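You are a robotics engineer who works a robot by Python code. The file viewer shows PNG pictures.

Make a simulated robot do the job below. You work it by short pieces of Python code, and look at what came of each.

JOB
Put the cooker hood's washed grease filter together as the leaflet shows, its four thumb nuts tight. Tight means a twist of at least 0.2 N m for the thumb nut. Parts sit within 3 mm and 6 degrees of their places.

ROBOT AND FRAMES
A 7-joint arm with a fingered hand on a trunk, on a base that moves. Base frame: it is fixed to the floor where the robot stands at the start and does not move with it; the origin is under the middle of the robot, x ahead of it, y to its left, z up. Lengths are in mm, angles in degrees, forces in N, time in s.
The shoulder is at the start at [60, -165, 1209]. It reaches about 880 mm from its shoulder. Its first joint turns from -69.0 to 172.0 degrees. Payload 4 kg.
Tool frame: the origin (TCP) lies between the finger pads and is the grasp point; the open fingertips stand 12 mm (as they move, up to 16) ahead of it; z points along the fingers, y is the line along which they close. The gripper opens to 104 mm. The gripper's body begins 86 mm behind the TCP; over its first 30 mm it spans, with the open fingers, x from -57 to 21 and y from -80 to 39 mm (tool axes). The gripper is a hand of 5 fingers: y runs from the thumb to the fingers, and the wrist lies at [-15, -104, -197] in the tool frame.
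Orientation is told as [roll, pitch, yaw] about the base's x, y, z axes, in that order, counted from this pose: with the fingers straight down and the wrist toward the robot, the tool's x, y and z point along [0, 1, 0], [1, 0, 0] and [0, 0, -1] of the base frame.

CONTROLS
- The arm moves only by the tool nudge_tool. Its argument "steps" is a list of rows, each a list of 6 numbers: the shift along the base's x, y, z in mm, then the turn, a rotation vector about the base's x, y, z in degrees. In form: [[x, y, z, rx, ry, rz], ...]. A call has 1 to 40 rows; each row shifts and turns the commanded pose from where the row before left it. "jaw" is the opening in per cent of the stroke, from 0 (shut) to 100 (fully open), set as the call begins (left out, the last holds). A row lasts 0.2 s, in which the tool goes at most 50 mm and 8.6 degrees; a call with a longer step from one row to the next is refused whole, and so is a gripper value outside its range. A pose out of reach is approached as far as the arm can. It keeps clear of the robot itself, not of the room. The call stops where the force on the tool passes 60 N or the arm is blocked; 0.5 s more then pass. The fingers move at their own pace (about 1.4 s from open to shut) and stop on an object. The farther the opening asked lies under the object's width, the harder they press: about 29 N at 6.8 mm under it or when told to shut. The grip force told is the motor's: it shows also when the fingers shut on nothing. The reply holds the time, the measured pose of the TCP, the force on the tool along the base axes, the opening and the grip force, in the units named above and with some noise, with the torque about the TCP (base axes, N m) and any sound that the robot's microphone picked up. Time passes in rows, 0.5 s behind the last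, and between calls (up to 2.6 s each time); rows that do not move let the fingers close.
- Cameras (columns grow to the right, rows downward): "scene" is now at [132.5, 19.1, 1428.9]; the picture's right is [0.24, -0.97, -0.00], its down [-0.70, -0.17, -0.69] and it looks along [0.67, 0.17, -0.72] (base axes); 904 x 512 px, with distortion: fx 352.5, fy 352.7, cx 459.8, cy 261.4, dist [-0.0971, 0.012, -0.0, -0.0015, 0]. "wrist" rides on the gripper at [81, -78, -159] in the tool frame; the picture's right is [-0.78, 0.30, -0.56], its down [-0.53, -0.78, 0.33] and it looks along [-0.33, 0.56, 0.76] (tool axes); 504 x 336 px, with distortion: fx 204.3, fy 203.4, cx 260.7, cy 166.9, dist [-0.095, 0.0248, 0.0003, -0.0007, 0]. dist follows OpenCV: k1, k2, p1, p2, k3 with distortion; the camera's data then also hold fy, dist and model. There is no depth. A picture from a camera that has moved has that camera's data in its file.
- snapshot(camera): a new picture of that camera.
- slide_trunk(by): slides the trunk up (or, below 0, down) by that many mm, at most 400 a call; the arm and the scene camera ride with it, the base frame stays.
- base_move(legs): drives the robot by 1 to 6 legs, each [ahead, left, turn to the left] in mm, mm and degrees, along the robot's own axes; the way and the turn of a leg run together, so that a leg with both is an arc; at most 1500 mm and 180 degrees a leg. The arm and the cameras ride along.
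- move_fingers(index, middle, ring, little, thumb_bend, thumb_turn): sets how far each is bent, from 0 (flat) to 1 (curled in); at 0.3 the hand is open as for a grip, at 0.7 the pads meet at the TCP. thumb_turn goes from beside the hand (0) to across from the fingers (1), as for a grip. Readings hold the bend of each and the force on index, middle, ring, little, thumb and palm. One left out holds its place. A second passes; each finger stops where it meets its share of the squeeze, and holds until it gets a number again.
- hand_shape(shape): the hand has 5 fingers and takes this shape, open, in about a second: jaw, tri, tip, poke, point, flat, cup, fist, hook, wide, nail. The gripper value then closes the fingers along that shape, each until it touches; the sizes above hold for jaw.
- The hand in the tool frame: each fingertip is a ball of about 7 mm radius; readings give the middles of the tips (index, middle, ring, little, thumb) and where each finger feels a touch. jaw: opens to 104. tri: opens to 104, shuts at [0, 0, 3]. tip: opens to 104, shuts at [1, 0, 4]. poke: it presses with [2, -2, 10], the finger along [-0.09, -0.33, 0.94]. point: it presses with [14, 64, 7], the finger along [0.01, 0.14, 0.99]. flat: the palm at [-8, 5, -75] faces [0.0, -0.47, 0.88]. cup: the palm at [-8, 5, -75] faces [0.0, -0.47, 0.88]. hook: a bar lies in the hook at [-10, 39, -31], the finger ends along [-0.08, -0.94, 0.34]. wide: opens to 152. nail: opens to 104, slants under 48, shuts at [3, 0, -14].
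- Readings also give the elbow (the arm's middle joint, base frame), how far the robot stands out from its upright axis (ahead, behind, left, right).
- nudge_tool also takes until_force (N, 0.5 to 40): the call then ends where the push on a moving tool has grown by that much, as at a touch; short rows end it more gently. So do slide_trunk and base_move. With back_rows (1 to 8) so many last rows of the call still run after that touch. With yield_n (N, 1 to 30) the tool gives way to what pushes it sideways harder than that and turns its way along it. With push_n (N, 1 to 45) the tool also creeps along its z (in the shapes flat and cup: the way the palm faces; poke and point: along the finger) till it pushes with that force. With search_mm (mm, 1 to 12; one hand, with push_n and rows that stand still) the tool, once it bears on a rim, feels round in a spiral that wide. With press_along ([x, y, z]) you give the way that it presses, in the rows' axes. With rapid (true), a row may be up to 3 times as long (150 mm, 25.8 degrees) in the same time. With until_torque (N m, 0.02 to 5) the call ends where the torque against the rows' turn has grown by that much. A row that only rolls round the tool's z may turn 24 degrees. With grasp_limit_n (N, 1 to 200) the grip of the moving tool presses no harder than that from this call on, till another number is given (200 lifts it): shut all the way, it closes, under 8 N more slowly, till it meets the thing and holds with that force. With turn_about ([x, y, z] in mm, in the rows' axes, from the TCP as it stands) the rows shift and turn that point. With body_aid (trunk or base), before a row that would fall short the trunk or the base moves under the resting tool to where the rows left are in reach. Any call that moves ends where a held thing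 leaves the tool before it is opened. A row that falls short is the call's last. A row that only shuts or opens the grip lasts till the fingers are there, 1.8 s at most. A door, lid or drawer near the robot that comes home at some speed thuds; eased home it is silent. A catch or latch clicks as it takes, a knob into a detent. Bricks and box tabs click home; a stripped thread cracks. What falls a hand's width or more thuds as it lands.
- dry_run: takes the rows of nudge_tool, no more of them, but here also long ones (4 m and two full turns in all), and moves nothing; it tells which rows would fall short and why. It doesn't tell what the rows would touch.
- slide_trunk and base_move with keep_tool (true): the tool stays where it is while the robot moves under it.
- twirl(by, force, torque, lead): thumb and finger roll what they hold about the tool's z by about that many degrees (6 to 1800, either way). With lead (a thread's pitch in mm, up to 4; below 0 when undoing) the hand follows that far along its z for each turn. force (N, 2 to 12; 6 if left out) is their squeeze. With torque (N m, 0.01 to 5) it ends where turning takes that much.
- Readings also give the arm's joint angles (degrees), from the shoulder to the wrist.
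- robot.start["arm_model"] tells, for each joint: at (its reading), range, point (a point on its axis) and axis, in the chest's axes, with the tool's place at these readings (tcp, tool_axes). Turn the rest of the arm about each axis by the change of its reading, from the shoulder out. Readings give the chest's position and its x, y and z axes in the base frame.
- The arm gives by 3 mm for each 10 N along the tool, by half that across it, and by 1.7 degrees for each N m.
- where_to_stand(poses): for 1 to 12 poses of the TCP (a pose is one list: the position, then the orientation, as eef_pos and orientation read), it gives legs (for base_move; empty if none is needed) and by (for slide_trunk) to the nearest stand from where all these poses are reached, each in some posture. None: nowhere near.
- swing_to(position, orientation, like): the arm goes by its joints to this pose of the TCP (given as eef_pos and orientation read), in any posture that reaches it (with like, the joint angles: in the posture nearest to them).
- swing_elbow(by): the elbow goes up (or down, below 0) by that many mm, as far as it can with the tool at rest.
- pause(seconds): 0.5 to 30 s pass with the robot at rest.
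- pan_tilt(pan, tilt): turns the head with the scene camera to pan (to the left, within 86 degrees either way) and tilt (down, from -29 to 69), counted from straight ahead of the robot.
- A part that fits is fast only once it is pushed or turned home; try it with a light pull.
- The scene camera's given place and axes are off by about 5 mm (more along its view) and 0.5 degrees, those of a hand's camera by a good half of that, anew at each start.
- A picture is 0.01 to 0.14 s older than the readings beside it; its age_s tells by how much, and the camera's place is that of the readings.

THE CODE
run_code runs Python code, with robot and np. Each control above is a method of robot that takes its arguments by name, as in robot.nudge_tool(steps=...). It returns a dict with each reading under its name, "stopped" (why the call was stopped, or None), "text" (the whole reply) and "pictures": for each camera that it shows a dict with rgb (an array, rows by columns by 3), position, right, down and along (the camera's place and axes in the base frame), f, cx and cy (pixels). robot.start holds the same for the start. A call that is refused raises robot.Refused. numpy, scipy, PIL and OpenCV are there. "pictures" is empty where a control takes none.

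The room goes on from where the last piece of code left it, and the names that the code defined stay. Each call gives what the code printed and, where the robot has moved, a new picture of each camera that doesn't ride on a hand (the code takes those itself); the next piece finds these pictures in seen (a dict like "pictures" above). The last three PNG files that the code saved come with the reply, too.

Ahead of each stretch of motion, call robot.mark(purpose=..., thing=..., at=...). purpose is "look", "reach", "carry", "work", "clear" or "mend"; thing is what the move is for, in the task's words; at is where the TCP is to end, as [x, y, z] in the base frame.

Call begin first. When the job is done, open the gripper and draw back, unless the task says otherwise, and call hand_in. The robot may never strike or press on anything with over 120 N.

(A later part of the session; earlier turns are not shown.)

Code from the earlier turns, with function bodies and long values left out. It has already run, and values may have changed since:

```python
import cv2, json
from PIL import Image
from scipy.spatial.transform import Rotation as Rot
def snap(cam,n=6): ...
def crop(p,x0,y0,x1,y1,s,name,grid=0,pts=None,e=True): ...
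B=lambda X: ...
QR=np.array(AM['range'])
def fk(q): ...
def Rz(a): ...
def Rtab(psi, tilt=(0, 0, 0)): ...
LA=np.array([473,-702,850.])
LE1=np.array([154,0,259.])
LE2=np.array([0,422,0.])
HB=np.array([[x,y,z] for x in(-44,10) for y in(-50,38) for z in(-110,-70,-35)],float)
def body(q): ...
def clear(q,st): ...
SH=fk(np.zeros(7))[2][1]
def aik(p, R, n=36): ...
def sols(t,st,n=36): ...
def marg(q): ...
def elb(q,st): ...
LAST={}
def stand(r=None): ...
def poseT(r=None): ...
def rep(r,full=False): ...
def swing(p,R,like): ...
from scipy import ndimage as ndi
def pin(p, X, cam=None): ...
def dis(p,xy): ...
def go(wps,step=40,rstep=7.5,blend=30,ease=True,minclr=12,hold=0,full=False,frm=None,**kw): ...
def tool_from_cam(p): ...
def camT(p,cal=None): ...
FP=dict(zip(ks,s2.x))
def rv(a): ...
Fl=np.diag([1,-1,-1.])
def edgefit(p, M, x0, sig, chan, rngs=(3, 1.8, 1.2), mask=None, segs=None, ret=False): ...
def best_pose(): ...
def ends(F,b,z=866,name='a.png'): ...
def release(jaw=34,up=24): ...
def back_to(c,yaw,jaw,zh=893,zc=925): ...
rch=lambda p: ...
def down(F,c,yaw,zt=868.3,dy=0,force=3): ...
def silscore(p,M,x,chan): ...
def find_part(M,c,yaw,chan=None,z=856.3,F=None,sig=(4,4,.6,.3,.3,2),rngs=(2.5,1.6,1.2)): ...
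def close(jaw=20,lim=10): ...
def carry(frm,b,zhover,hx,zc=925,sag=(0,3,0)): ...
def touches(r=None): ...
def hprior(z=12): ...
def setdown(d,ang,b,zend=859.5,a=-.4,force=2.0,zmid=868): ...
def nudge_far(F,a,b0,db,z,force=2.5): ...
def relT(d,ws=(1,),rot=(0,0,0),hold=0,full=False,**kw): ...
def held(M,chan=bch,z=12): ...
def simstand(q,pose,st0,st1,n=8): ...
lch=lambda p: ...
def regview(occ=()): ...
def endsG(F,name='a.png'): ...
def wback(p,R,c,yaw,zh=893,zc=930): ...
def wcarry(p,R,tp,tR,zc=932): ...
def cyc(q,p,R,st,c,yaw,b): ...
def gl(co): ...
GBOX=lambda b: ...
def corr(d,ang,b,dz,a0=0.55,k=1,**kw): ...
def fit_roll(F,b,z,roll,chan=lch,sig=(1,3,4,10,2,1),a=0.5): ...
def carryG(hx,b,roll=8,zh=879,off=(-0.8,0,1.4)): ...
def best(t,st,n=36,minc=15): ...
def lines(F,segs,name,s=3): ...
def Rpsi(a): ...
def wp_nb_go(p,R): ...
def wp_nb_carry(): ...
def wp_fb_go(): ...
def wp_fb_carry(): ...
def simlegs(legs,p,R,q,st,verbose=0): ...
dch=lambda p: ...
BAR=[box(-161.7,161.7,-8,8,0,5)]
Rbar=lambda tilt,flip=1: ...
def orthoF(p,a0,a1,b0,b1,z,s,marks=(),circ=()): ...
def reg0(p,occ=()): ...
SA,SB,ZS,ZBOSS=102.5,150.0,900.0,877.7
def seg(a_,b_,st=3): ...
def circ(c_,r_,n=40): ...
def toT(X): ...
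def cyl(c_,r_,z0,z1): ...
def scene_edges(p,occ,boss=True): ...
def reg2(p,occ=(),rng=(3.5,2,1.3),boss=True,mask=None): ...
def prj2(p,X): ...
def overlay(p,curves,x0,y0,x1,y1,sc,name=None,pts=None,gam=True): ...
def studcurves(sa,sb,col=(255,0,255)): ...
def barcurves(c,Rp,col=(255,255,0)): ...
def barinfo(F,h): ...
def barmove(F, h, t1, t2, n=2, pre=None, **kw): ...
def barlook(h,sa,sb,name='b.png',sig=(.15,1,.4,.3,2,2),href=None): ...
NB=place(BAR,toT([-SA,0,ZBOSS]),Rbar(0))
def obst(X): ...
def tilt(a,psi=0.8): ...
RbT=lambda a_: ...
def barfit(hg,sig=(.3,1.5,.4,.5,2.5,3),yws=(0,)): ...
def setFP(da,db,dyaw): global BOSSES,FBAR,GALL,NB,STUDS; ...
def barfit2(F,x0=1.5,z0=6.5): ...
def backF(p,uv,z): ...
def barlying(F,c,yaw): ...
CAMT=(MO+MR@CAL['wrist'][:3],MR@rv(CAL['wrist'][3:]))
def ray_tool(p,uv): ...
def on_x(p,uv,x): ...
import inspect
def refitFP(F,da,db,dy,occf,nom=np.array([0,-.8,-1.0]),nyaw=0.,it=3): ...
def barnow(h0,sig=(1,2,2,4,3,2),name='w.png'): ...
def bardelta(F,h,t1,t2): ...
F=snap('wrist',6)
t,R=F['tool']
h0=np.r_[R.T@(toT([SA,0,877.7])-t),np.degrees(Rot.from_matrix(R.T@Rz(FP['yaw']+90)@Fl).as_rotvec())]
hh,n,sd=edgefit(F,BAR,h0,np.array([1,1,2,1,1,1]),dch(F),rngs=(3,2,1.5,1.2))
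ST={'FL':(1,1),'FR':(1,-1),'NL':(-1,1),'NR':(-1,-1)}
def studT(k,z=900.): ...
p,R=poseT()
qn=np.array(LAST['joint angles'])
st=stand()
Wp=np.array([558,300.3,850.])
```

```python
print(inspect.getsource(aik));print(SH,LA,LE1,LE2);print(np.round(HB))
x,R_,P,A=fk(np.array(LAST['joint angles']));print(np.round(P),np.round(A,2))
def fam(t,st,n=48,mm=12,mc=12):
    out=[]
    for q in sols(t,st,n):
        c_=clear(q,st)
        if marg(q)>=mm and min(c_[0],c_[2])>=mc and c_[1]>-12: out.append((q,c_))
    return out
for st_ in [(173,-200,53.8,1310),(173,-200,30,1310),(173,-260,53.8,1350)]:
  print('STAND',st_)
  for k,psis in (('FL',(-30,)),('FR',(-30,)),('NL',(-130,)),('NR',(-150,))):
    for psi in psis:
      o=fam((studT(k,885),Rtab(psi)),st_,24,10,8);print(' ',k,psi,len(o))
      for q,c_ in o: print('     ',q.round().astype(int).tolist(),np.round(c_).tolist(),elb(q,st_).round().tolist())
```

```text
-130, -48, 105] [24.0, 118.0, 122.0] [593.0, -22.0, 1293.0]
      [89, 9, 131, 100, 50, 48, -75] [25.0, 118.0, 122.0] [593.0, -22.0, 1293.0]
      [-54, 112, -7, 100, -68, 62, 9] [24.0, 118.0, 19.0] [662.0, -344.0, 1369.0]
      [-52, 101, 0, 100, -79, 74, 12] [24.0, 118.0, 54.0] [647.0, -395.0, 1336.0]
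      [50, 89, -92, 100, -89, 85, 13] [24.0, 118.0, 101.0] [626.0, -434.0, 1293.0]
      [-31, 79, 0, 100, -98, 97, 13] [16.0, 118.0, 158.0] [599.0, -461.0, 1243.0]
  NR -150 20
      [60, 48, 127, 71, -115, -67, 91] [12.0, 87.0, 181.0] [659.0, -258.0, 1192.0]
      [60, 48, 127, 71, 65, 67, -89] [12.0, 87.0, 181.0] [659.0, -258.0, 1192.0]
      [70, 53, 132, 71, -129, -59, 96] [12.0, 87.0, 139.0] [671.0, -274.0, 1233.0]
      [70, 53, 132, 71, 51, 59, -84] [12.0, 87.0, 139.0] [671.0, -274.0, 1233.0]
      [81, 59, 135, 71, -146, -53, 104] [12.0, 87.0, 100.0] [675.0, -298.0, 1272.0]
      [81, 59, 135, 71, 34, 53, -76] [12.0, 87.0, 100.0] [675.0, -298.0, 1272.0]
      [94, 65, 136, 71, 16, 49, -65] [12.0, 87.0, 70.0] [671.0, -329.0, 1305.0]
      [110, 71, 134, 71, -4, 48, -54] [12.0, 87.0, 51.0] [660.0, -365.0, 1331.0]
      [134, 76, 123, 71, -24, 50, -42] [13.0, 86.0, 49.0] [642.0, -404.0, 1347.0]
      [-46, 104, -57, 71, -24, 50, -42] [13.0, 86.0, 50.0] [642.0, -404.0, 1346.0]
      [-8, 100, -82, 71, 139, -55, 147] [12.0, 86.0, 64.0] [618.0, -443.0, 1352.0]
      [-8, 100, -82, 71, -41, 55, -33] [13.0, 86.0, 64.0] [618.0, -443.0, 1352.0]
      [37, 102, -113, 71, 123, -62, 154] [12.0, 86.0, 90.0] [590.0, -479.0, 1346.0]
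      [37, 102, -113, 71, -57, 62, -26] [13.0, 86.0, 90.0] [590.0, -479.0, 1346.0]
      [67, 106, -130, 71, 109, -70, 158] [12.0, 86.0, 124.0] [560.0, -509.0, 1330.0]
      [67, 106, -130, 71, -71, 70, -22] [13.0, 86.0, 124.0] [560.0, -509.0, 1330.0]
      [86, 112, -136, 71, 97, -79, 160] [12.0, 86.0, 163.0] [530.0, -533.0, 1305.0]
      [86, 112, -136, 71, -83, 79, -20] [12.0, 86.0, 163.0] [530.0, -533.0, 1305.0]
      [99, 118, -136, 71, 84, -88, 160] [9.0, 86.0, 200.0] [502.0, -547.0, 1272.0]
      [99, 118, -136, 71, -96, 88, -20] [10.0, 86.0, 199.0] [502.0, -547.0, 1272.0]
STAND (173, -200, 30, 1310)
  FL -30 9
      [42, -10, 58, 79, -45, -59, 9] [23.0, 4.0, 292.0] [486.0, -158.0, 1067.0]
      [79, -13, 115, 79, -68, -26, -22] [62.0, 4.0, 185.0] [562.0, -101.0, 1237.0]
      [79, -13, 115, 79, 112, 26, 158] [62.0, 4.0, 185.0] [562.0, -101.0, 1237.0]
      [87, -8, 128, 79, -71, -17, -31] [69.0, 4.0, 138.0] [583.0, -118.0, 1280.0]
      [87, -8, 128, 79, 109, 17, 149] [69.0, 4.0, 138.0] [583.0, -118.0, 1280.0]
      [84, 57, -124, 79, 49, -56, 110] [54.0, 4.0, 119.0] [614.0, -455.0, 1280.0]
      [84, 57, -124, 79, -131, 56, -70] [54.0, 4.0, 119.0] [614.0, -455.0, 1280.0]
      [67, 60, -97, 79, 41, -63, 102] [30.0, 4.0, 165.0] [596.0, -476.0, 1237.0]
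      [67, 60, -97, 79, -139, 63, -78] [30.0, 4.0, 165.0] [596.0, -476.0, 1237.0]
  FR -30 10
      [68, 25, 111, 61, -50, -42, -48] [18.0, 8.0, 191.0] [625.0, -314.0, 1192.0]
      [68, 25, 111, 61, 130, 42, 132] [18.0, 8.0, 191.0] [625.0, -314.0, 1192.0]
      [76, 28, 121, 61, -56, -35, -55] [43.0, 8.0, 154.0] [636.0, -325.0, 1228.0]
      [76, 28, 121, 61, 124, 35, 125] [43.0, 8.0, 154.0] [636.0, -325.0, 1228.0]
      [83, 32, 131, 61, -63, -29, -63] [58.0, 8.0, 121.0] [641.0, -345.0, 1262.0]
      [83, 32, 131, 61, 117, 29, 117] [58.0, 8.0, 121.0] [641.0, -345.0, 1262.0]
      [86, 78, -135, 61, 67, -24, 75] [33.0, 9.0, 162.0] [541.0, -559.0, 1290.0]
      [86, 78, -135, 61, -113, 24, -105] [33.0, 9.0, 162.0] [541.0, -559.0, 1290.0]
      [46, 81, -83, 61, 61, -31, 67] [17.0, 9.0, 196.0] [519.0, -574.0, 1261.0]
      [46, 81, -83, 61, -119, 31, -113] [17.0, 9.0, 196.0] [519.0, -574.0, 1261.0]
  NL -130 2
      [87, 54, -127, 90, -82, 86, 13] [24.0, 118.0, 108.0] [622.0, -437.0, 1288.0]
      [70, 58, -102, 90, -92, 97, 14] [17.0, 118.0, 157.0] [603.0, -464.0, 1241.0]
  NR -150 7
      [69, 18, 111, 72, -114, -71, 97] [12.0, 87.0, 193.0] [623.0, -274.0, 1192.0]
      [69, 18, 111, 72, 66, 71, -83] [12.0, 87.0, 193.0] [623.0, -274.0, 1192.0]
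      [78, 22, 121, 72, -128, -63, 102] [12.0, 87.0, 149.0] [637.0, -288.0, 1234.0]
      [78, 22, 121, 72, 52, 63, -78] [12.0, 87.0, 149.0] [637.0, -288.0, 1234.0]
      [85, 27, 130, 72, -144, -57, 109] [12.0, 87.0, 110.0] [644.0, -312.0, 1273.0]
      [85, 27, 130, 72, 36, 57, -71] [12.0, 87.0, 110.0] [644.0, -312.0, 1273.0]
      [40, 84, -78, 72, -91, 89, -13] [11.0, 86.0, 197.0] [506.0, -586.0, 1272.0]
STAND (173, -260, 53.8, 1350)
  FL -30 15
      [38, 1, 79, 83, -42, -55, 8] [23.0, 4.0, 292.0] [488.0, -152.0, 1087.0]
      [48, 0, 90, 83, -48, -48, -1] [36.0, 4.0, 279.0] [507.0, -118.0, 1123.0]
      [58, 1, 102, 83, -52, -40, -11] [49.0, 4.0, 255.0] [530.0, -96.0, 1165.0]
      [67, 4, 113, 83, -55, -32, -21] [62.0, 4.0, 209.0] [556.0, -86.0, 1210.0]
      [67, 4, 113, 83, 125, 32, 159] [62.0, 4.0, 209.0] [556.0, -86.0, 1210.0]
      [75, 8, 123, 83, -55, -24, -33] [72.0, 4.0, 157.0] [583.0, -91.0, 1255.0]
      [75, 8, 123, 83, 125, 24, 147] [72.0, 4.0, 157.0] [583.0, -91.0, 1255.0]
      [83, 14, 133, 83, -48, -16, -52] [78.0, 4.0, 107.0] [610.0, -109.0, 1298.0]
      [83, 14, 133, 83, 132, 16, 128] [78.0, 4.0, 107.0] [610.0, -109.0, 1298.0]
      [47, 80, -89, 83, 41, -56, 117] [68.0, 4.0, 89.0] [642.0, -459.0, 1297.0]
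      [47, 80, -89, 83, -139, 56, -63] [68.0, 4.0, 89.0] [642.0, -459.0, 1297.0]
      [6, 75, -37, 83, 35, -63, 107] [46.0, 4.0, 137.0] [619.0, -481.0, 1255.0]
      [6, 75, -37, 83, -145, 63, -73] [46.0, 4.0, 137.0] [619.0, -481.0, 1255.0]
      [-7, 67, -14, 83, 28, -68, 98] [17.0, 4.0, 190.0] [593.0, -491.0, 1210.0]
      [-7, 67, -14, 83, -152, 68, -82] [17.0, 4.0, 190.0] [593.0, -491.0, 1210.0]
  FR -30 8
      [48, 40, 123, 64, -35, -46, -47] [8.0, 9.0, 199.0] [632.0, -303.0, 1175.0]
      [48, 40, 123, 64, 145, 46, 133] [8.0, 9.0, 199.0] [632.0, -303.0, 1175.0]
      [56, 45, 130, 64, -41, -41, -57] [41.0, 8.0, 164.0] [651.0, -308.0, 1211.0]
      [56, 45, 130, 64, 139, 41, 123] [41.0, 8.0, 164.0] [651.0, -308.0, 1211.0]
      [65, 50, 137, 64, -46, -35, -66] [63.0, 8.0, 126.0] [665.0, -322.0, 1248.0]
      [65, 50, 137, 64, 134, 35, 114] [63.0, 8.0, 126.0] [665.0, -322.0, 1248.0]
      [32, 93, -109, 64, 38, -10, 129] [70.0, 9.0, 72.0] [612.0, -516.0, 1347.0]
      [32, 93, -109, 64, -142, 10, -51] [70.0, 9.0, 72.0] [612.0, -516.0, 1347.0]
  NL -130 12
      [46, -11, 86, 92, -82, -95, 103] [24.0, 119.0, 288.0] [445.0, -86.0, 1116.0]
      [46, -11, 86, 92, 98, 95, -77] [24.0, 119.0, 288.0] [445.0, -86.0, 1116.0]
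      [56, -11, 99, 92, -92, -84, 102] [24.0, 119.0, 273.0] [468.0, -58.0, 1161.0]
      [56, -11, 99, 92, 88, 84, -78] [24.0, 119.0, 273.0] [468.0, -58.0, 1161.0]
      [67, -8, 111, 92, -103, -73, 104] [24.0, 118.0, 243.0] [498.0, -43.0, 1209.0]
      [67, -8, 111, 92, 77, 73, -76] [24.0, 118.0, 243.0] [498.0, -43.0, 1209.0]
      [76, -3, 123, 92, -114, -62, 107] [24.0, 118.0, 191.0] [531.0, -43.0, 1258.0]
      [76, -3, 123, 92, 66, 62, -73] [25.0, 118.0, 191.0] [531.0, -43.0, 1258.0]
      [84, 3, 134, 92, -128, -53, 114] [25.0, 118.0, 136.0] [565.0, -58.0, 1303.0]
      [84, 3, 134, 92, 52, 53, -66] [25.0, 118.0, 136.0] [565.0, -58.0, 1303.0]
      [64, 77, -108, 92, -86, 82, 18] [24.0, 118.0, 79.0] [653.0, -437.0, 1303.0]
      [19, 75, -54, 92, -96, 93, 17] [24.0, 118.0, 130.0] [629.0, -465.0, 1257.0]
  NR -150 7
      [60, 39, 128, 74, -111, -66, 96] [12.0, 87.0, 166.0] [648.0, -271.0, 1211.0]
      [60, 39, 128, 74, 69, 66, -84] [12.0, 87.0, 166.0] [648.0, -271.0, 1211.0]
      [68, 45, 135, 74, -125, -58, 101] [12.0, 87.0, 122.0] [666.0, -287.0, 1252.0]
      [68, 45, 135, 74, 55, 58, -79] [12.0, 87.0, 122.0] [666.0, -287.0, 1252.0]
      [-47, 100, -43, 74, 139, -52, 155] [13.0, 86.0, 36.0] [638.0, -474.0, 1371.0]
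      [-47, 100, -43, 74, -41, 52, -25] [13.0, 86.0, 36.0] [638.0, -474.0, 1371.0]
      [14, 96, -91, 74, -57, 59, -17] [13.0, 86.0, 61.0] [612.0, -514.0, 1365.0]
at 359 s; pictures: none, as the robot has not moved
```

```python
def simswing(qa,qb,st,n=12,verbose=1):
    u,v,h,z=st;cl=[]
    for k in np.linspace(0,1,n+1):
        q=qa*(1-k)+qb*k;x,R_,P,A=fk(q);X=Rz(h)@x+[u,v,z];pts,rad,_=body(q);zmin=(pts[:,2]+z-rad).min();c_=clear(q,st);cl.append(c_+[zmin])
        if verbose: print('    ',X.round().tolist(),(Rz(h)@R_)[:,2].round(2).tolist(),np.round(c_).tolist(),round(zmin))
    return np.min(cl,0).round()
def near(t,st,like,n=180):
    S_=sols(t,st,n);return min(S_,key=lambda q:np.abs(np.array(q)-like).sum())
p,R=poseT();qn=np.array(LAST['joint angles']);st=stand()
for psi in (0,20,35):
    Wp=np.array([558,300.3,850.]);qb=near((Wp+[0,0,45],Rtab(psi)),st,np.array([70,30,-113,96,-139,80,-50]));print(psi,qb.round(),clear(qb,st))
    print(simswing(qn,qb,st,12,psi==0))
    FLp=studT('FL',890)
    simlegs([[(Wp,Rtab(psi))],[(Wp+[0,0,40],Rtab(psi)),(np.array([780,-130,925.]),Rtab(-10)),(FLp+[0,0,15],Rtab(-25))],[(FLp+[0,0,-14],Rtab(-25))]],Wp+[0,0,45],Rtab(psi),qb,st)
```

```text
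0 [  71.   31. -105.  102. -139.   95.  -45.] [267.4152156697217, 242.7999235012436, 171.6976289480626]
     [857.0, -453.0, 928.0] [0.0, -0.0, -1.0] [66.0, 33.0, 66.0] 949
     [807.0, -422.0, 844.0] [-0.14, 0.06, -0.99] [23.0, 67.0, 90.0] 857
     [757.0, -370.0, 772.0] [-0.28, 0.11, -0.95] [-7.0, 102.0, 117.0] 779
     [710.0, -303.0, 717.0] [-0.39, 0.15, -0.91] [-27.0, 137.0, 144.0] 718
     [669.0, -228.0, 680.0] [-0.49, 0.16, -0.86] [-18.0, 169.0, 170.0] 677
     [633.0, -150.0, 661.0] [-0.56, 0.13, -0.82] [17.0, 198.0, 192.0] 653
     [605.0, -73.0, 658.0] [-0.6, 0.09, -0.79] [41.0, 221.0, 207.0] 647
     [584.0, 2.0, 668.0] [-0.61, 0.03, -0.8] [67.0, 241.0, 215.0] 658
     [571.0, 71.0, 692.0] [-0.56, -0.03, -0.82] [104.0, 240.0, 218.0] 684
     [564.0, 137.0, 726.0] [-0.48, -0.07, -0.87] [147.0, 236.0, 214.0] 724
     [562.0, 197.0, 772.0] [-0.35, -0.09, -0.93] [192.0, 235.0, 206.0] 776
     [561.0, 252.0, 829.0] [-0.19, -0.07, -0.98] [232.0, 237.0, 193.0] 841
     [559.0, 301.0, 896.0] [-0.0, 0.0, -1.0] [267.0, 243.0, 172.0] 916
[-27.  33.  66. 647.]
    [67, 28, -107, 96, -142, 91, -44] [266.0, 248.0, 184.0, 22.0] True maxdq 3 end marg 22
    [69, 106, -118, 82, -133, 31, -84] [40.0, 3.0, 99.0, 9.0] True maxdq 7 end marg 29
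    [70, 101, -124, 78, -137, 27, -77] [48.0, 3.0, 114.0, 23.0] True maxdq 8 end marg 23
20 [  81.   33. -119.  108. -143.   81.  -53.] [276.0343404726716, 229.03305377511776, 125.28293160939992]
[-27.  33.  66. 657.]
    [76, 31, -120, 102, -147, 77, -51] [274.0, 234.0, 140.0, 17.0] True maxdq 3 end marg 17
    [87, 109, -127, 82, -133, 35, -92] [30.0, 3.0, 87.0, 7.0] True maxdq 7 end marg 20
    [89, 105, -135, 78, -136, 31, -85] [37.0, 3.0, 139.0, 12.0] True maxdq 8 end marg 12
35 [  77.   39. -114.  110. -151.   74.  -68.] [246.48928287231848, 218.9951182154656, 136.01869672375844]
[-23.  33.  66. 666.]
    [72, 37, -116, 105, -156, 71, -66] [244.0, 223.0, 149.0, 8.0] True maxdq 3 end marg 8
    [75, 106, -121, 82, -133, 32, -87] [37.0, 3.0, 97.0, 4.0] True maxdq 7 end marg 26
    [76, 102, -128, 78, -136, 28, -79] [45.0, 3.0, 120.0, 19.0] True maxdq 8 end marg 19
at 359 s; pictures: none, as the robot has not moved
```

```python
res=[]
for tp in [(800,-300,935),(800,-220,935),(780,-150,935),(760,-80,935),(800,-220,965),(760,-150,965),(760,-80,965)]:
  for psi in (0,-20,20):
    t_=(np.array(tp,float),Rtab(psi))
    for q in sols(t_,st,90):
        q=np.array(q)
        if q[5]>0 and 35<q[0]<85 and q[2]<-60 and marg(q)>15 and q[4]<0:
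            m=simswing(qn,q,st,10,0);res.append((min(m[0],m[2],(m[3]-900)*2),tp,psi,q.round().astype(int).tolist(),m.tolist()))
res.sort(key=lambda r:-r[0])
for r_ in res[:25]: print(r_)
```

```text
(np.float64(47.0), (800, -220, 965), 20, [52, 120, -103, 105, -134, 9, -117], [47.0, 33.0, 62.0, 936.0])
(np.float64(47.0), (800, -220, 965), 20, [58, 120, -105, 105, -125, 11, -128], [47.0, 33.0, 63.0, 941.0])
(np.float64(47.0), (800, -220, 965), 20, [64, 121, -108, 105, -119, 14, -136], [47.0, 33.0, 63.0, 945.0])
(np.float64(46.0), (800, -220, 965), 20, [69, 122, -110, 105, -116, 17, -142], [46.0, 32.0, 63.0, 947.0])
(np.float64(43.0), (800, -220, 965), 0, [61, 120, -105, 110, -144, 29, -94], [43.0, 33.0, 63.0, 923.0])
(np.float64(43.0), (800, -220, 965), 20, [75, 123, -112, 105, -114, 20, -146], [43.0, 30.0, 63.0, 949.0])
(np.float64(42.0), (800, -220, 965), 0, [67, 120, -108, 110, -141, 32, -99], [42.0, 33.0, 63.0, 927.0])
(np.float64(41.0), (800, -220, 965), 20, [80, 125, -113, 105, -113, 23, -150], [41.0, 28.0, 63.0, 949.0])
(np.float64(40.0), (800, -220, 965), 0, [73, 122, -110, 110, -140, 34, -104], [40.0, 33.0, 63.0, 931.0])
(np.float64(39.0), (800, -220, 965), 0, [78, 123, -113, 110, -138, 36, -108], [39.0, 33.0, 63.0, 935.0])
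(np.float64(38.0), (800, -220, 965), 0, [55, 119, -102, 110, -147, 28, -88], [43.0, 33.0, 63.0, 919.0])
(np.float64(38.0), (800, -220, 965), 20, [85, 126, -115, 105, -113, 26, -153], [38.0, 25.0, 63.0, 949.0])
(np.float64(37.0), (800, -220, 965), 0, [84, 124, -115, 110, -137, 38, -112], [37.0, 33.0, 63.0, 939.0])
(np.float64(34.0), (800, -220, 965), -20, [83, 120, -114, 112, -142, 54, -88], [37.0, 33.0, 64.0, 917.0])
(np.float64(30.0), (800, -220, 935), 20, [58, 116, -109, 102, -148, 9, -104], [30.0, 33.0, 64.0, 921.0])
(np.float64(28.0), (800, -300, 935), 20, [61, 120, -117, 93, -14, 4, 118], [28.0, 2.0, 63.0, 939.0])
(np.float64(28.0), (800, -220, 935), 20, [64, 118, -112, 102, -136, 11, -119], [28.0, 33.0, 64.0, 929.0])
(np.float64(27.0), (760, -150, 965), 20, [71, 121, -110, 118, -142, 28, -114], [27.0, 33.0, 63.0, 915.0])
(np.float64(26.0), (800, -300, 935), 20, [66, 121, -118, 93, -46, 6, 147], [26.0, 5.0, 63.0, 944.0])
(np.float64(26.0), (800, -220, 965), -20, [76, 118, -111, 112, -142, 52, -84], [39.0, 33.0, 64.0, 913.0])
(np.float64(26.0), (760, -150, 965), 20, [77, 122, -113, 118, -139, 30, -120], [26.0, 33.0, 63.0, 920.0])
(np.float64(25.0), (800, -220, 935), 20, [70, 119, -115, 102, -128, 13, -129], [25.0, 33.0, 64.0, 936.0])
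(np.float64(25.0), (760, -150, 965), 20, [83, 123, -115, 118, -137, 32, -125], [25.0, 33.0, 63.0, 925.0])
(np.float64(23.0), (800, -300, 935), -20, [59, 118, -112, 103, -148, 32, -73], [23.0, 33.0, 63.0, 922.0])
(np.float64(23.0), (800, -220, 935), 20, [75, 120, -117, 102, -124, 16, -137], [23.0, 33.0, 64.0, 941.0])
at 359 s; pictures: none, as the robot has not moved
```

```python
tp=np.array([800,-210,965.]);qb=near((tp,Rtab(5)),st,np.array([62,120,-105,110,-140,26,-100]));print(qb.round())
print(simswing(qn,qb,st,10,1))
for psi in (0,15):
    Wp=np.array([558,300.3,850.]);FLp=studT('FL',890)
    simlegs([[(np.array([720,60,950.]),Rtab(psi)),(Wp+[10,-25,55],Rtab(psi)),(Wp+[0,0,25],Rtab(psi))],[(Wp,Rtab(psi))],[(Wp+[0,0,45],Rtab(psi)),(np.array([760,-20,925.]),Rtab(-10)),(FLp+[0,0,15],Rtab(-25))],[(FLp+[0,0,-14],Rtab(-25))]],tp,Rtab(5),qb,st,psi==0)
```

```text
[  64.  120. -106.  110. -141.   28. -101.]
     [857.0, -453.0, 928.0] [0.0, -0.0, -1.0] [66.0, 33.0, 66.0] 949
     [848.0, -431.0, 919.0] [-0.04, 0.01, -1.0] [64.0, 37.0, 63.0] 938
     [839.0, -408.0, 913.0] [-0.08, 0.01, -1.0] [61.0, 42.0, 64.0] 930
     [830.0, -383.0, 910.0] [-0.11, 0.02, -0.99] [59.0, 47.0, 68.0] 926
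     [822.0, -358.0, 909.0] [-0.13, 0.02, -0.99] [55.0, 53.0, 75.0] 925
     [815.0, -333.0, 912.0] [-0.14, 0.02, -0.99] [52.0, 59.0, 85.0] 926
     [809.0, -308.0, 917.0] [-0.14, 0.02, -0.99] [49.0, 65.0, 95.0] 932
     [805.0, -283.0, 925.0] [-0.12, 0.01, -0.99] [46.0, 70.0, 106.0] 940
     [802.0, -258.0, 935.0] [-0.1, 0.01, -1.0] [44.0, 74.0, 116.0] 952
     [800.0, -234.0, 949.0] [-0.06, 0.0, -1.0] [43.0, 79.0, 128.0] 967
     [800.0, -210.0, 966.0] [-0.0, 0.0, -1.0] [47.0, 84.0, 142.0] 987
[ 43.  33.  63. 925.]
       [795.0, -194.0, 964.0] 5 [66, 119, -107, 112, -143, 31, -99] [49.0, 89.0, 144.0, 21.0] True
       [785.0, -158.0, 962.0] 4 [68, 116, -107, 116, -147, 38, -94] [60.0, 100.0, 147.0, 17.0] True
       [774.0, -122.0, 960.0] 3 [71, 113, -108, 119, -149, 45, -89] [75.0, 110.0, 141.0, 15.0] True
       [763.0, -87.0, 958.0] 3 [72, 108, -108, 122, -150, 52, -85] [90.0, 121.0, 128.0, 14.0] True
       [753.0, -51.0, 956.0] 2 [73, 103, -108, 124, -151, 58, -80] [102.0, 132.0, 115.0, 13.0] True
       [742.0, -15.0, 954.0] 1 [74, 97, -108, 125, -151, 64, -76] [111.0, 142.0, 104.0, 13.0] True
       [732.0, 20.0, 952.0] 1 [75, 91, -108, 125, -150, 70, -72] [119.0, 153.0, 97.0, 14.0] True
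       [721.0, 56.0, 950.0] 0 [75, 84, -108, 124, -149, 75, -68] [127.0, 163.0, 95.0, 15.0] True
       [701.0, 87.0, 944.0] 0 [75, 77, -108, 124, -148, 80, -63] [129.0, 183.0, 98.0, 16.0] True
       [680.0, 117.0, 938.0] 0 [74, 71, -107, 123, -148, 84, -59] [138.0, 203.0, 105.0, 16.0] True
       [659.0, 147.0, 932.0] 0 [73, 64, -107, 122, -146, 87, -55] [154.0, 207.0, 115.0, 18.0] True
       [637.0, 177.0, 926.0] 0 [73, 57, -106, 119, -145, 91, -52] [174.0, 205.0, 126.0, 19.0] True
       [616.0, 207.0, 919.0] 0 [72, 50, -105, 116, -144, 93, -50] [197.0, 209.0, 138.0, 20.0] True
       [595.0, 237.0, 913.0] 0 [71, 44, -104, 113, -142, 95, -48] [219.0, 216.0, 151.0, 20.0] True
       [574.0, 267.0, 906.0] 0 [70, 37, -104, 108, -141, 97, -47] [242.0, 228.0, 165.0, 18.0] True
       [561.0, 292.0, 885.0] 0 [69, 32, -104, 102, -142, 96, -46] [257.0, 243.0, 184.0, 19.0] True
       [558.0, 300.0, 875.0] 0 [68, 30, -104, 99, -142, 95, -46] [262.0, 249.0, 191.0, 20.0] True
    [68, 30, -104, 99, -142, 95, -46] [49.0, 89.0, 95.0, 13.0] True maxdq 7 end marg 20
       [558.0, 300.0, 850.0] 0 [66, 29, -105, 96, -144, 92, -46] [261.0, 255.0, 204.0, 20.0] True
    [66, 29, -105, 96, -144, 92, -46] [261.0, 255.0, 204.0, 20.0] True maxdq 3 end marg 20
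       [558.0, 300.0, 867.0] 0 [67, 30, -104, 98, -143, 94, -46] [261.0, 250.0, 195.0, 21.0] True
       [563.0, 292.0, 895.0] 0 [69, 33, -103, 103, -141, 97, -47] [257.0, 240.0, 178.0, 18.0] True
       [583.0, 261.0, 899.0] -1 [70, 38, -104, 108, -142, 96, -46] [237.0, 227.0, 166.0, 19.0] True
       [603.0, 230.0, 902.0] -2 [70, 45, -105, 111, -143, 95, -47] [214.0, 216.0, 155.0, 20.0] True
       [622.0, 198.0, 905.0] -3 [70, 51, -106, 115, -144, 93, -47] [192.0, 210.0, 144.0, 20.0] True
       [642.0, 167.0, 908.0] -4 [71, 57, -107, 117, -146, 91, -49] [169.0, 207.0, 134.0, 18.0] True
       [662.0, 135.0, 910.0] -5 [71, 63, -107, 119, -147, 88, -50] [149.0, 208.0, 123.0, 17.0] True
       [682.0, 104.0, 913.0] -6 [71, 69, -108, 121, -148, 84, -52] [134.0, 200.0, 114.0, 16.0] True
       [702.0, 72.0, 916.0] -7 [71, 75, -109, 121, -149, 81, -55] [125.0, 181.0, 106.0, 15.0] True
       [722.0, 40.0, 919.0] -8 [72, 81, -109, 121, -150, 77, -58] [122.0, 161.0, 100.0, 14.0] True
       [742.0, 9.0, 922.0] -9 [72, 86, -109, 120, -150, 72, -61] [115.0, 142.0, 98.0, 14.0] True
       [761.0, -23.0, 924.0] -10 [72, 91, -110, 118, -150, 68, -64] [108.0, 123.0, 99.0, 14.0] True
       [776.0, -57.0, 922.0] -12 [71, 95, -110, 116, -150, 64, -66] [96.0, 108.0, 102.0, 14.0] True
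       [791.0, -91.0, 920.0] -14 [71, 99, -111, 113, -149, 59, -68] [86.0, 94.0, 106.0, 15.0] True
       [806.0, -125.0, 918.0] -15 [70, 102, -111, 110, -149, 55, -69] [73.0, 80.0, 111.0, 15.0] True
       [820.0, -160.0, 915.0] -17 [70, 104, -112, 106, -147, 50, -71] [63.0, 65.0, 115.0, 17.0] True
       [835.0, -194.0, 913.0] -19 [69, 105, -112, 102, -145, 46, -73] [54.0, 51.0, 118.0, 19.0] True
       [850.0, -228.0, 911.0] -21 [68, 106, -113, 97, -143, 41, -76] [49.0, 37.0, 120.0, 21.0] True
       [865.0, -262.0, 908.0] -23 [68, 106, -114, 91, -140, 36, -78] [51.0, 23.0, 120.0, 24.0] True
       [879.0, -297.0, 906.0] -24 [66, 106, -115, 84, -135, 32, -82] [58.0, 8.0, 117.0, 29.0] True
       [885.0, -309.0, 905.0] -25 [66, 105, -116, 82, -133, 30, -83] [62.0, 3.0, 116.0, 31.0] True
    [66, 105, -116, 82, -133, 30, -83] [49.0, 3.0, 98.0, 14.0] True maxdq 7 end marg 31
       [885.0, -309.0, 876.0] -25 [67, 101, -122, 78, -137, 26, -75] [50.0, 3.0, 110.0, 25.0] True
    [67, 101, -122, 78, -137, 26, -75] [50.0, 3.0, 110.0, 25.0] True maxdq 8 end marg 25
    [67, 35, -104, 104, -150, 88, -58] [48.0, 88.0, 96.0, 11.0] True maxdq 7 end marg 14
    [65, 33, -105, 101, -151, 86, -57] [244.0, 245.0, 200.0, 13.0] True maxdq 3 end marg 13
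    [62, 105, -114, 82, -133, 29, -82] [50.0, 3.0, 98.0, 13.0] True maxdq 7 end marg 31
    [63, 100, -119, 78, -137, 26, -74] [51.0, 3.0, 107.0, 27.0] True maxdq 8 end marg 27
at 359 s; pictures: none, as the robot has not moved
```

```python
Rw=Rtab(0);NM=np.array([2.3,0,0]);Wp=np.array([558,300.3,850.])-Rw@NM
robot.mark(purpose='reach',thing='red washer',at=B(Wp).tolist())
swing(tp,Rtab(5),qb)
go([(np.array([720,60,950.]),Rw),(Wp+[10,-25,55],Rw),(Wp+[0,0,22],Rw)],jaw=27,grasp_limit_n=5)
F=snap('wrist',8);F['off']=np.zeros(3)
Image.fromarray(F['rgb']).resize((1512,1008),Image.BICUBIC).save('w.png')
Image.fromarray(crop(F,230,165,300,235,14,None,grid=10)).save('c.png')
print(LAST['fingertips'])
```

```text
t363.0 P[799.7, -210.6, 964.4] psi5.0 z[-0.001, -0.004, -1.0] F[-0.8, 1.0, 0.4] M[0.02, -0.0, -0.02] gap20.0 gf0.0 ff[0.1, 0.1, 0.1, 0.1, 0.0, 0.1]
   q[61, 119, -105, 110, -143, 27, -99] E[503, -373, 1378] st[171.0, -38.5, 53.8, 1313.1] clr[50.0, 84.0, 137.0]
t367.3 P[559.3, 298.2, 871.4] psi0.1 z[-0.0, 0.003, -1.0] F[0.8, 0.0, 0.3] M[-0.02, 0.01, 0.01] gap28.0 gf0.1 ff[0.1, 0.0, 0.0, 0.0, 0.1, 0.1]
   q[65, 32, -101, 101, -145, 96, -48] E[627, 39, 1183] st[170.7, -34.0, 53.8, 1309.1] clr[256.0, 249.0, 201.0]
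   joints allow a turn about the tool's z of: [280.0, -110.0]
[[2.7, 21.4, -14.2], [-9.3, -4.6, -47.8], [-24.8, -6.7, -55.4], [-35.6, -7.7, -61.5], [2.5, -22.5, -15.2]]
at 367 s; pictures: scene, w.png, c.png
```

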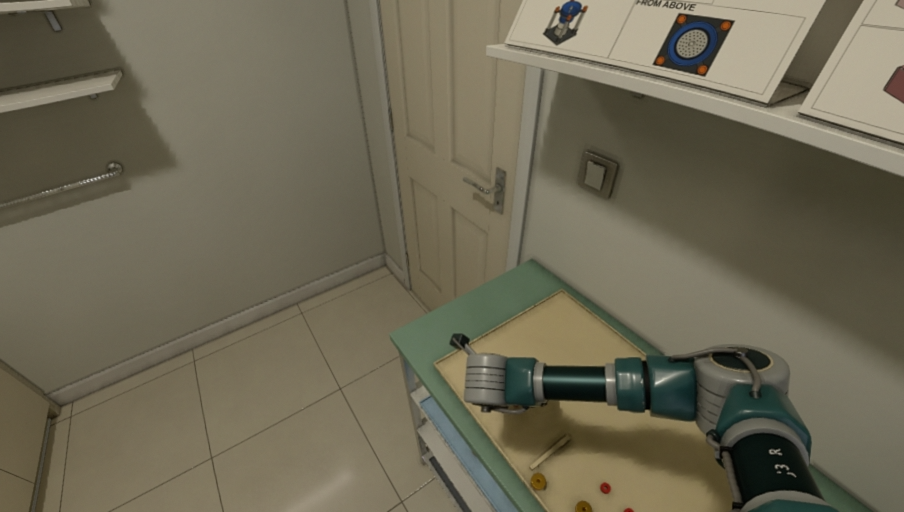

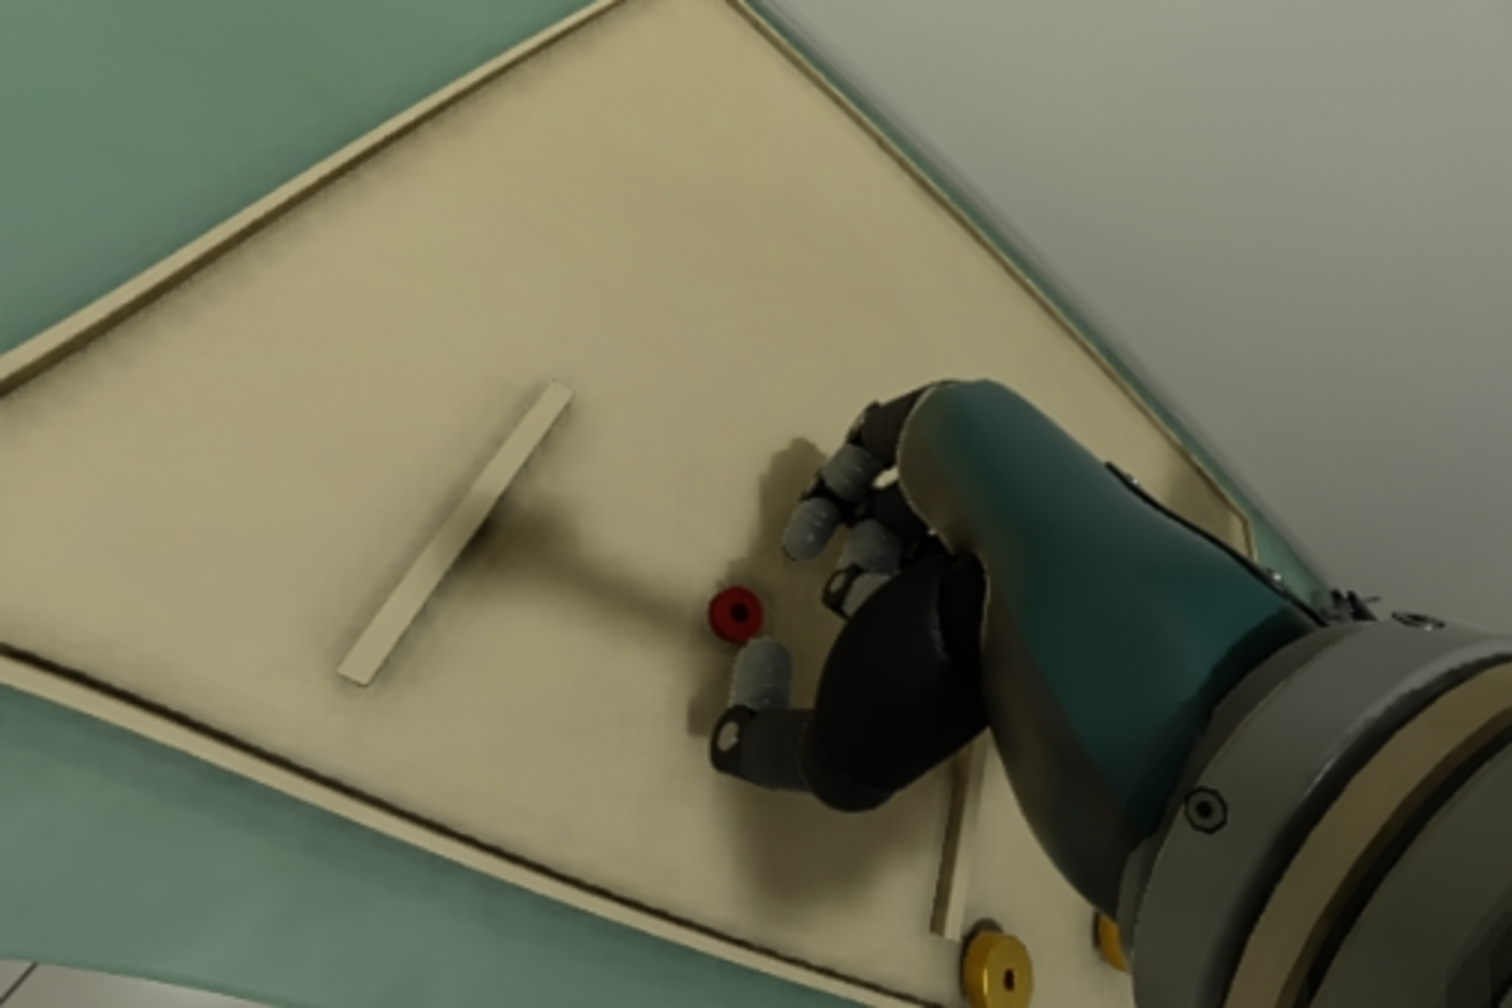

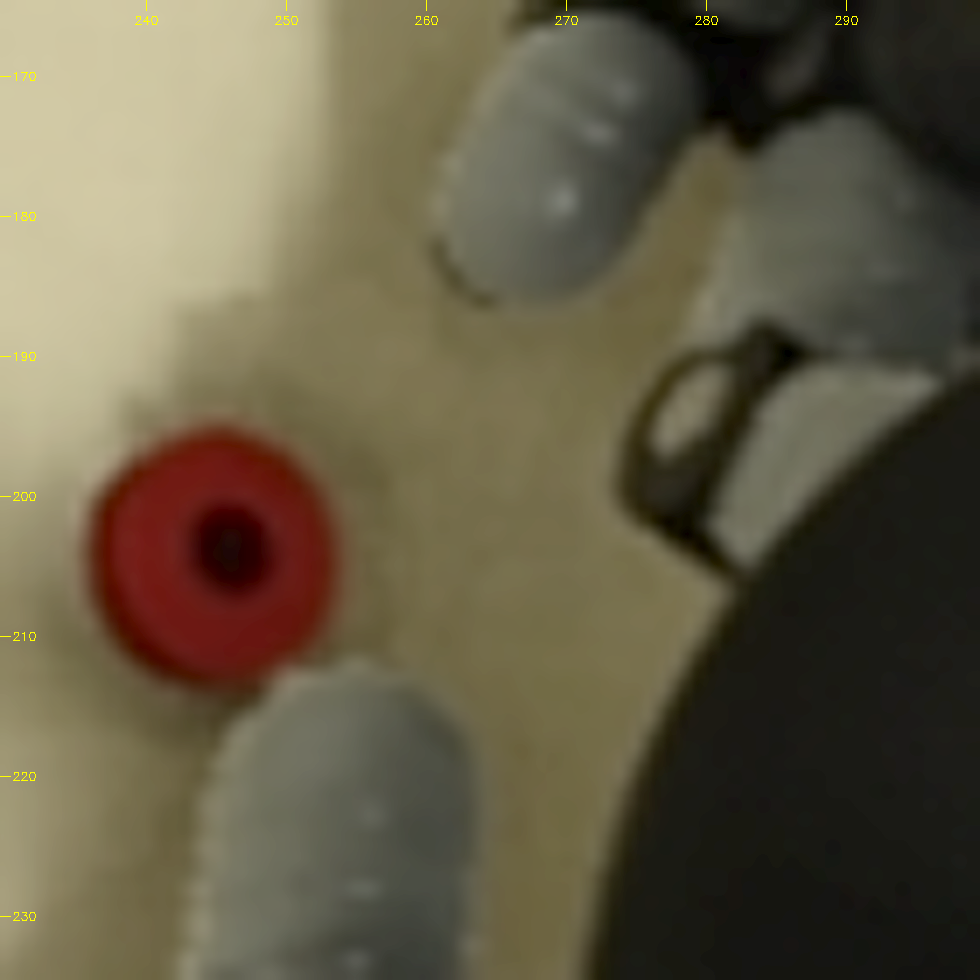

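```python
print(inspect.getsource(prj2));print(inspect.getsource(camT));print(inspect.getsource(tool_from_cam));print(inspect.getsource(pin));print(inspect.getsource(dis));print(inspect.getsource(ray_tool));print(CAMT)
from scipy.optimize import least_squares
def prjtool(F,X):
    t,R=tool_from_cam(F);F2=dict(F);F2.pop('cam',None);F2['off']=np.zeros(3)
    return prj2(F2,t+np.atleast_2d(X)@R.T)
def ringpts(c,r,n=48,Rr=np.eye(3),ph=0):
    a=np.linspace(0,2*np.pi,n,endpoint=False)+ph;return np.array(c)+np.c_[r*np.cos(a),r*np.sin(a),0*a]@Rr.T
def radial_edges(img,c0,r0,r1,n=72,sign=-1):
    out=[];rs=np.arange(r0,r1,.1)
    for a in np.linspace(0,2*np.pi,n,endpoint=False):
        d=np.array([np.cos(a),np.sin(a)]);P=np.array(c0)+rs[:,None]*d
        pr=ndi.map_coordinates(img,[P[:,1],P[:,0]],order=3);g=sign*(pr[10:]-pr[:-10]);j=g.argmax()
        out.append(np.r_[np.array(c0)+rs[j+5]*d,g[j],a])
    return np.array(out)
def hull_res(uv,pts):
    H=cv2.convexHull(uv.astype(np.float32));return np.array([cv2.pointPolygonTest(H,(float(p[0]),float(p[1])),True) for p in pts])
def hull_res(uv,pts):
    from scipy.spatial import ConvexHull
    E=ConvexHull(uv).equations;return (pts@E[:,:2].T+E[:,2]).max(1)
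I=F['rgbf'];lum=I.mean(2);G=I[...,1]
eo=radial_edges(G,(245,204),5.5,12,sign=1);eh=radial_edges(I[...,0],(246,203.7),1,5,sign=1)
t,R=tool_from_cam(F);zf=(R.T@(np.array([558,300,856.3])-t))[2];print('floor z in tool',zf)
def f(x):
    uv=prjtool(F,np.vstack([ringpts([x[0],x[1],zf],x[2]),ringpts([x[0],x[1],zf-x[3]],x[2])]))
    return np.r_[hull_res(uv,eo[:,:2]),hull_res(prjtool(F,ringpts([x[0],x[1],zf-x[3]],x[4])),eh[:,:2])]
s_=least_squares(f,[3,0,9,3,3.3],loss='soft_l1',f_scale=.3);print(s_.x.round(2),np.median(np.abs(s_.fun)))
x=s_.x;cur=[(t+ringpts([x[0],x[1],z],r)@R.T,(0,255,255)) for z,r in((zf,x[2]),(zf-x[3],x[2]),(zf-x[3],x[4]))]
overlay(F,cur,230,190,262,220,28,'c.png');print(t+R@[x[0],x[1],zf])
```

```text
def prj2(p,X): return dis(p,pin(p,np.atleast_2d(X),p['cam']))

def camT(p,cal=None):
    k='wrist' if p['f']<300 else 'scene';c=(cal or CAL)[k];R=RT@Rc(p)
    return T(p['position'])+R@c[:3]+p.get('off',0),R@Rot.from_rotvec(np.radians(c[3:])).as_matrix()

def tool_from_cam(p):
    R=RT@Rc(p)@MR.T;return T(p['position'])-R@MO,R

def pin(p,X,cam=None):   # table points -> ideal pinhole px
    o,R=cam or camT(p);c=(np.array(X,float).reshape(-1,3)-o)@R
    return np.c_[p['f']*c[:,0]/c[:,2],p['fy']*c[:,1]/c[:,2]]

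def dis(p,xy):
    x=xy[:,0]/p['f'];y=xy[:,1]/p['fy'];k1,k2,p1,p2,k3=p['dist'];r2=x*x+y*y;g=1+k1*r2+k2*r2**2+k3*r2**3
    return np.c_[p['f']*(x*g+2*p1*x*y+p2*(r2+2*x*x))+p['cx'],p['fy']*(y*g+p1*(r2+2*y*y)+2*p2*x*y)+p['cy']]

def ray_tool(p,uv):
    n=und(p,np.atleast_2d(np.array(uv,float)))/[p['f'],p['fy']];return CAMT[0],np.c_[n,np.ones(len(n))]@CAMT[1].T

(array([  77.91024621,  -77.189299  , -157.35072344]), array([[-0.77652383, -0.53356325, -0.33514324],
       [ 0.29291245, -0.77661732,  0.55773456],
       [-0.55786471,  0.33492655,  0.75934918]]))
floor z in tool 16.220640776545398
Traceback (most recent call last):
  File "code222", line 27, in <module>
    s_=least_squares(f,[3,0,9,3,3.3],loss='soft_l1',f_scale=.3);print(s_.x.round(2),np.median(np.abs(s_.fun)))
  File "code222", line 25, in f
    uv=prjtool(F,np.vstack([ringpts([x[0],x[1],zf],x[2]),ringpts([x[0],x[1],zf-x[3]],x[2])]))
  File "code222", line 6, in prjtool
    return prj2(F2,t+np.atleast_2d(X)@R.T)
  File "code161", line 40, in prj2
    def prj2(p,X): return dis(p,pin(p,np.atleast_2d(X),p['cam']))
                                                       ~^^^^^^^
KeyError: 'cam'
at 367 s; pictures: none, as the robot has not moved
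```

```python
def prjtool(F,X): return dis(F,pin(F,np.atleast_2d(X),CAMT))
def ovt(F,curves,x0,y0,x1,y1,sc,name=None):
    F2=dict(F);F2['cam']=CAMT;return overlay(F2,curves,x0,y0,x1,y1,sc,name)
s_=least_squares(f,[3,0,9,3,3.3],loss='soft_l1',f_scale=.3);print(s_.x.round(2),np.median(np.abs(s_.fun)))
x=s_.x;cur=[(ringpts([x[0],x[1],z],r),(0,255,255)) for z,r in((zf,x[2]),(zf-x[3],x[2]),(zf-x[3],x[4]))]
ovt(F,cur,230,190,262,220,28,'c.png');print(t+R@[x[0],x[1],zf])
```

```text
[4.06 0.29 8.89 4.78 3.13] 0.09432820949065501
[560.77848077 302.95168572 856.31315082]
at 367 s; pictures: c.png
```

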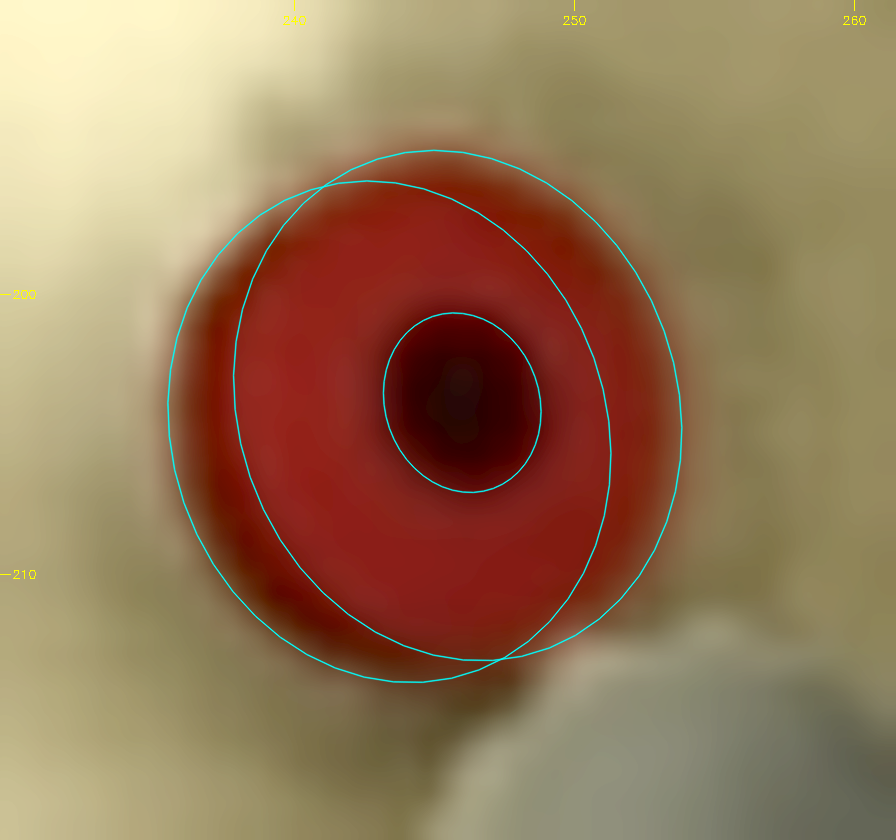

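```python
WR,WH,WI=8.9,4.8,3.15
def washfit(F,g,zf,show=None,freez=False,rots=False):
    # g: guess (x,y) in the tool frame, zf: z of the washer's underside in the tool frame
    I=F['rgbf'];red=(I[...,0]-I[...,1])/(I[...,0]+I[...,1]+8)
    c0=prjtool(F,[g[0],g[1],zf-WH/2])[0];sc=204/np.linalg.norm(np.r_[g[:2],zf]-CAMT[0])
    m=np.zeros(red.shape,bool);x0,y0=int(c0[0]),int(c0[1]);w=int(16*sc)+2;m[y0-w:y0+w,x0-w:x0+w]=red[y0-w:y0+w,x0-w:x0+w]>.3
    lab,n=ndi.label(m);k=np.argmax(ndi.sum(m,lab,range(1,n+1)))+1;m=ndi.binary_fill_holes(lab==k);c0=np.array(ndi.center_of_mass(m))[::-1]
    Rr=I[...,0];inner=ndi.binary_erosion(m,iterations=2);sm=ndi.gaussian_filter(Rr,1.2);j=np.unravel_index(np.argmin(np.where(inner,sm,999)),sm.shape);ch=np.array(j[::-1],float)
    for _ in range(2):
        eh=radial_edges(Rr,ch,1,5.5*sc+.6,sign=1);ch=eh[:,:2].mean(0)
    eo=radial_edges(I[...,1],c0,5.5*sc,12*sc,sign=1)
    def f(x):
        Rr_=rv([x[3],x[4],0]);c_=np.array([x[0],x[1],x[2]]);top=c_-Rr_[:,2]*WH
        uv=prjtool(F,np.vstack([ringpts(c_,WR,48,Rr_),ringpts(top,WR,48,Rr_)]))
        return np.r_[hull_res(uv,eo[:,:2]),hull_res(prjtool(F,ringpts(top,WI,48,Rr_)),eh[:,:2]),(x[2]-zf)*(1 if freez else 100),x[3:5]*(.1 if rots else 100)]
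    s_=least_squares(f,[g[0],g[1],zf,0,0],loss='soft_l1',f_scale=.25);x=s_.x
    if show:
        Rr_=rv([x[3],x[4],0]);top=x[:3]-Rr_[:,2]*WH
        a=ovt(F,[(ringpts(x[:3],WR,48,Rr_),(0,255,255)),(ringpts(top,WR,48,Rr_),(0,255,255)),(ringpts(top,WI,48,Rr_),(0,255,255))],int(c0[0])-22,int(c0[1])-22,int(c0[0])+22,int(c0[1])+22,16)
        b=ovt(F,[],int(c0[0])-22,int(c0[1])-22,int(c0[0])+22,int(c0[1])+22,16);Image.fromarray(np.hstack([a,b])).save(show)
    print('washer in tool',x.round(2),'res',np.median(np.abs(s_.fun[:-3])).round(2));return x
def tipmid():
    ft=np.array(LAST['fingertips']);return (ft[0]+ft[4])/2
def down_to(F,x,zf_end,ws=(.3,.4,.22,.08),mid=None,**kw):
    t,R=tool_from_cam(F);m=tipmid() if mid is None else mid;d=R@np.array([x[0]-m[0],x[1]-m[1],x[2]-zf_end]);lw=[.7,.3]+[0]*(len(ws)-2)
    return rep(robot.nudge_tool(steps=[B([d[0]*l,d[1]*l,d[2]*w]).tolist()+[0,0,0] for w,l in zip(ws,lw)],**kw))
x=washfit(F,(4,0),zf)
down_to(F,x,-3)
F=snap('wrist',6);t,R=tool_from_cam(F);zf=(R.T@(np.r_[t[:2],856.3]-t))[2];x=washfit(F,(2.6,0),zf,'c.png');print(tipmid())
```

```text
washer in tool [ 4.08  0.29 16.22  0.    0.  ] res 0.09
t368.3 P[559.9, 299.9, 853.3] psi0.1 z[-0.0, 0.003, -1.0] F[0.7, -0.1, -0.1] M[0.02, -0.0, 0.0] gap28.0 gf0.0 ff[0.1, 0.1, 0.0, 0.0, 0.0, 0.0]
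   q[64, 31, -102, 98, -146, 94, -47] E[625, 40, 1175] st[170.7, -33.9, 53.8, 1309.1] clr[256.0, 254.0, 209.0]
   joints allow a turn about the tool's z of: [280.0, -110.0]
washer in tool [ 2.3  -1.21 -2.67  0.    0.  ] res 0.1
[  2.6   -0.55 -14.7 ]
at 368 s; pictures: scene, c.png
```

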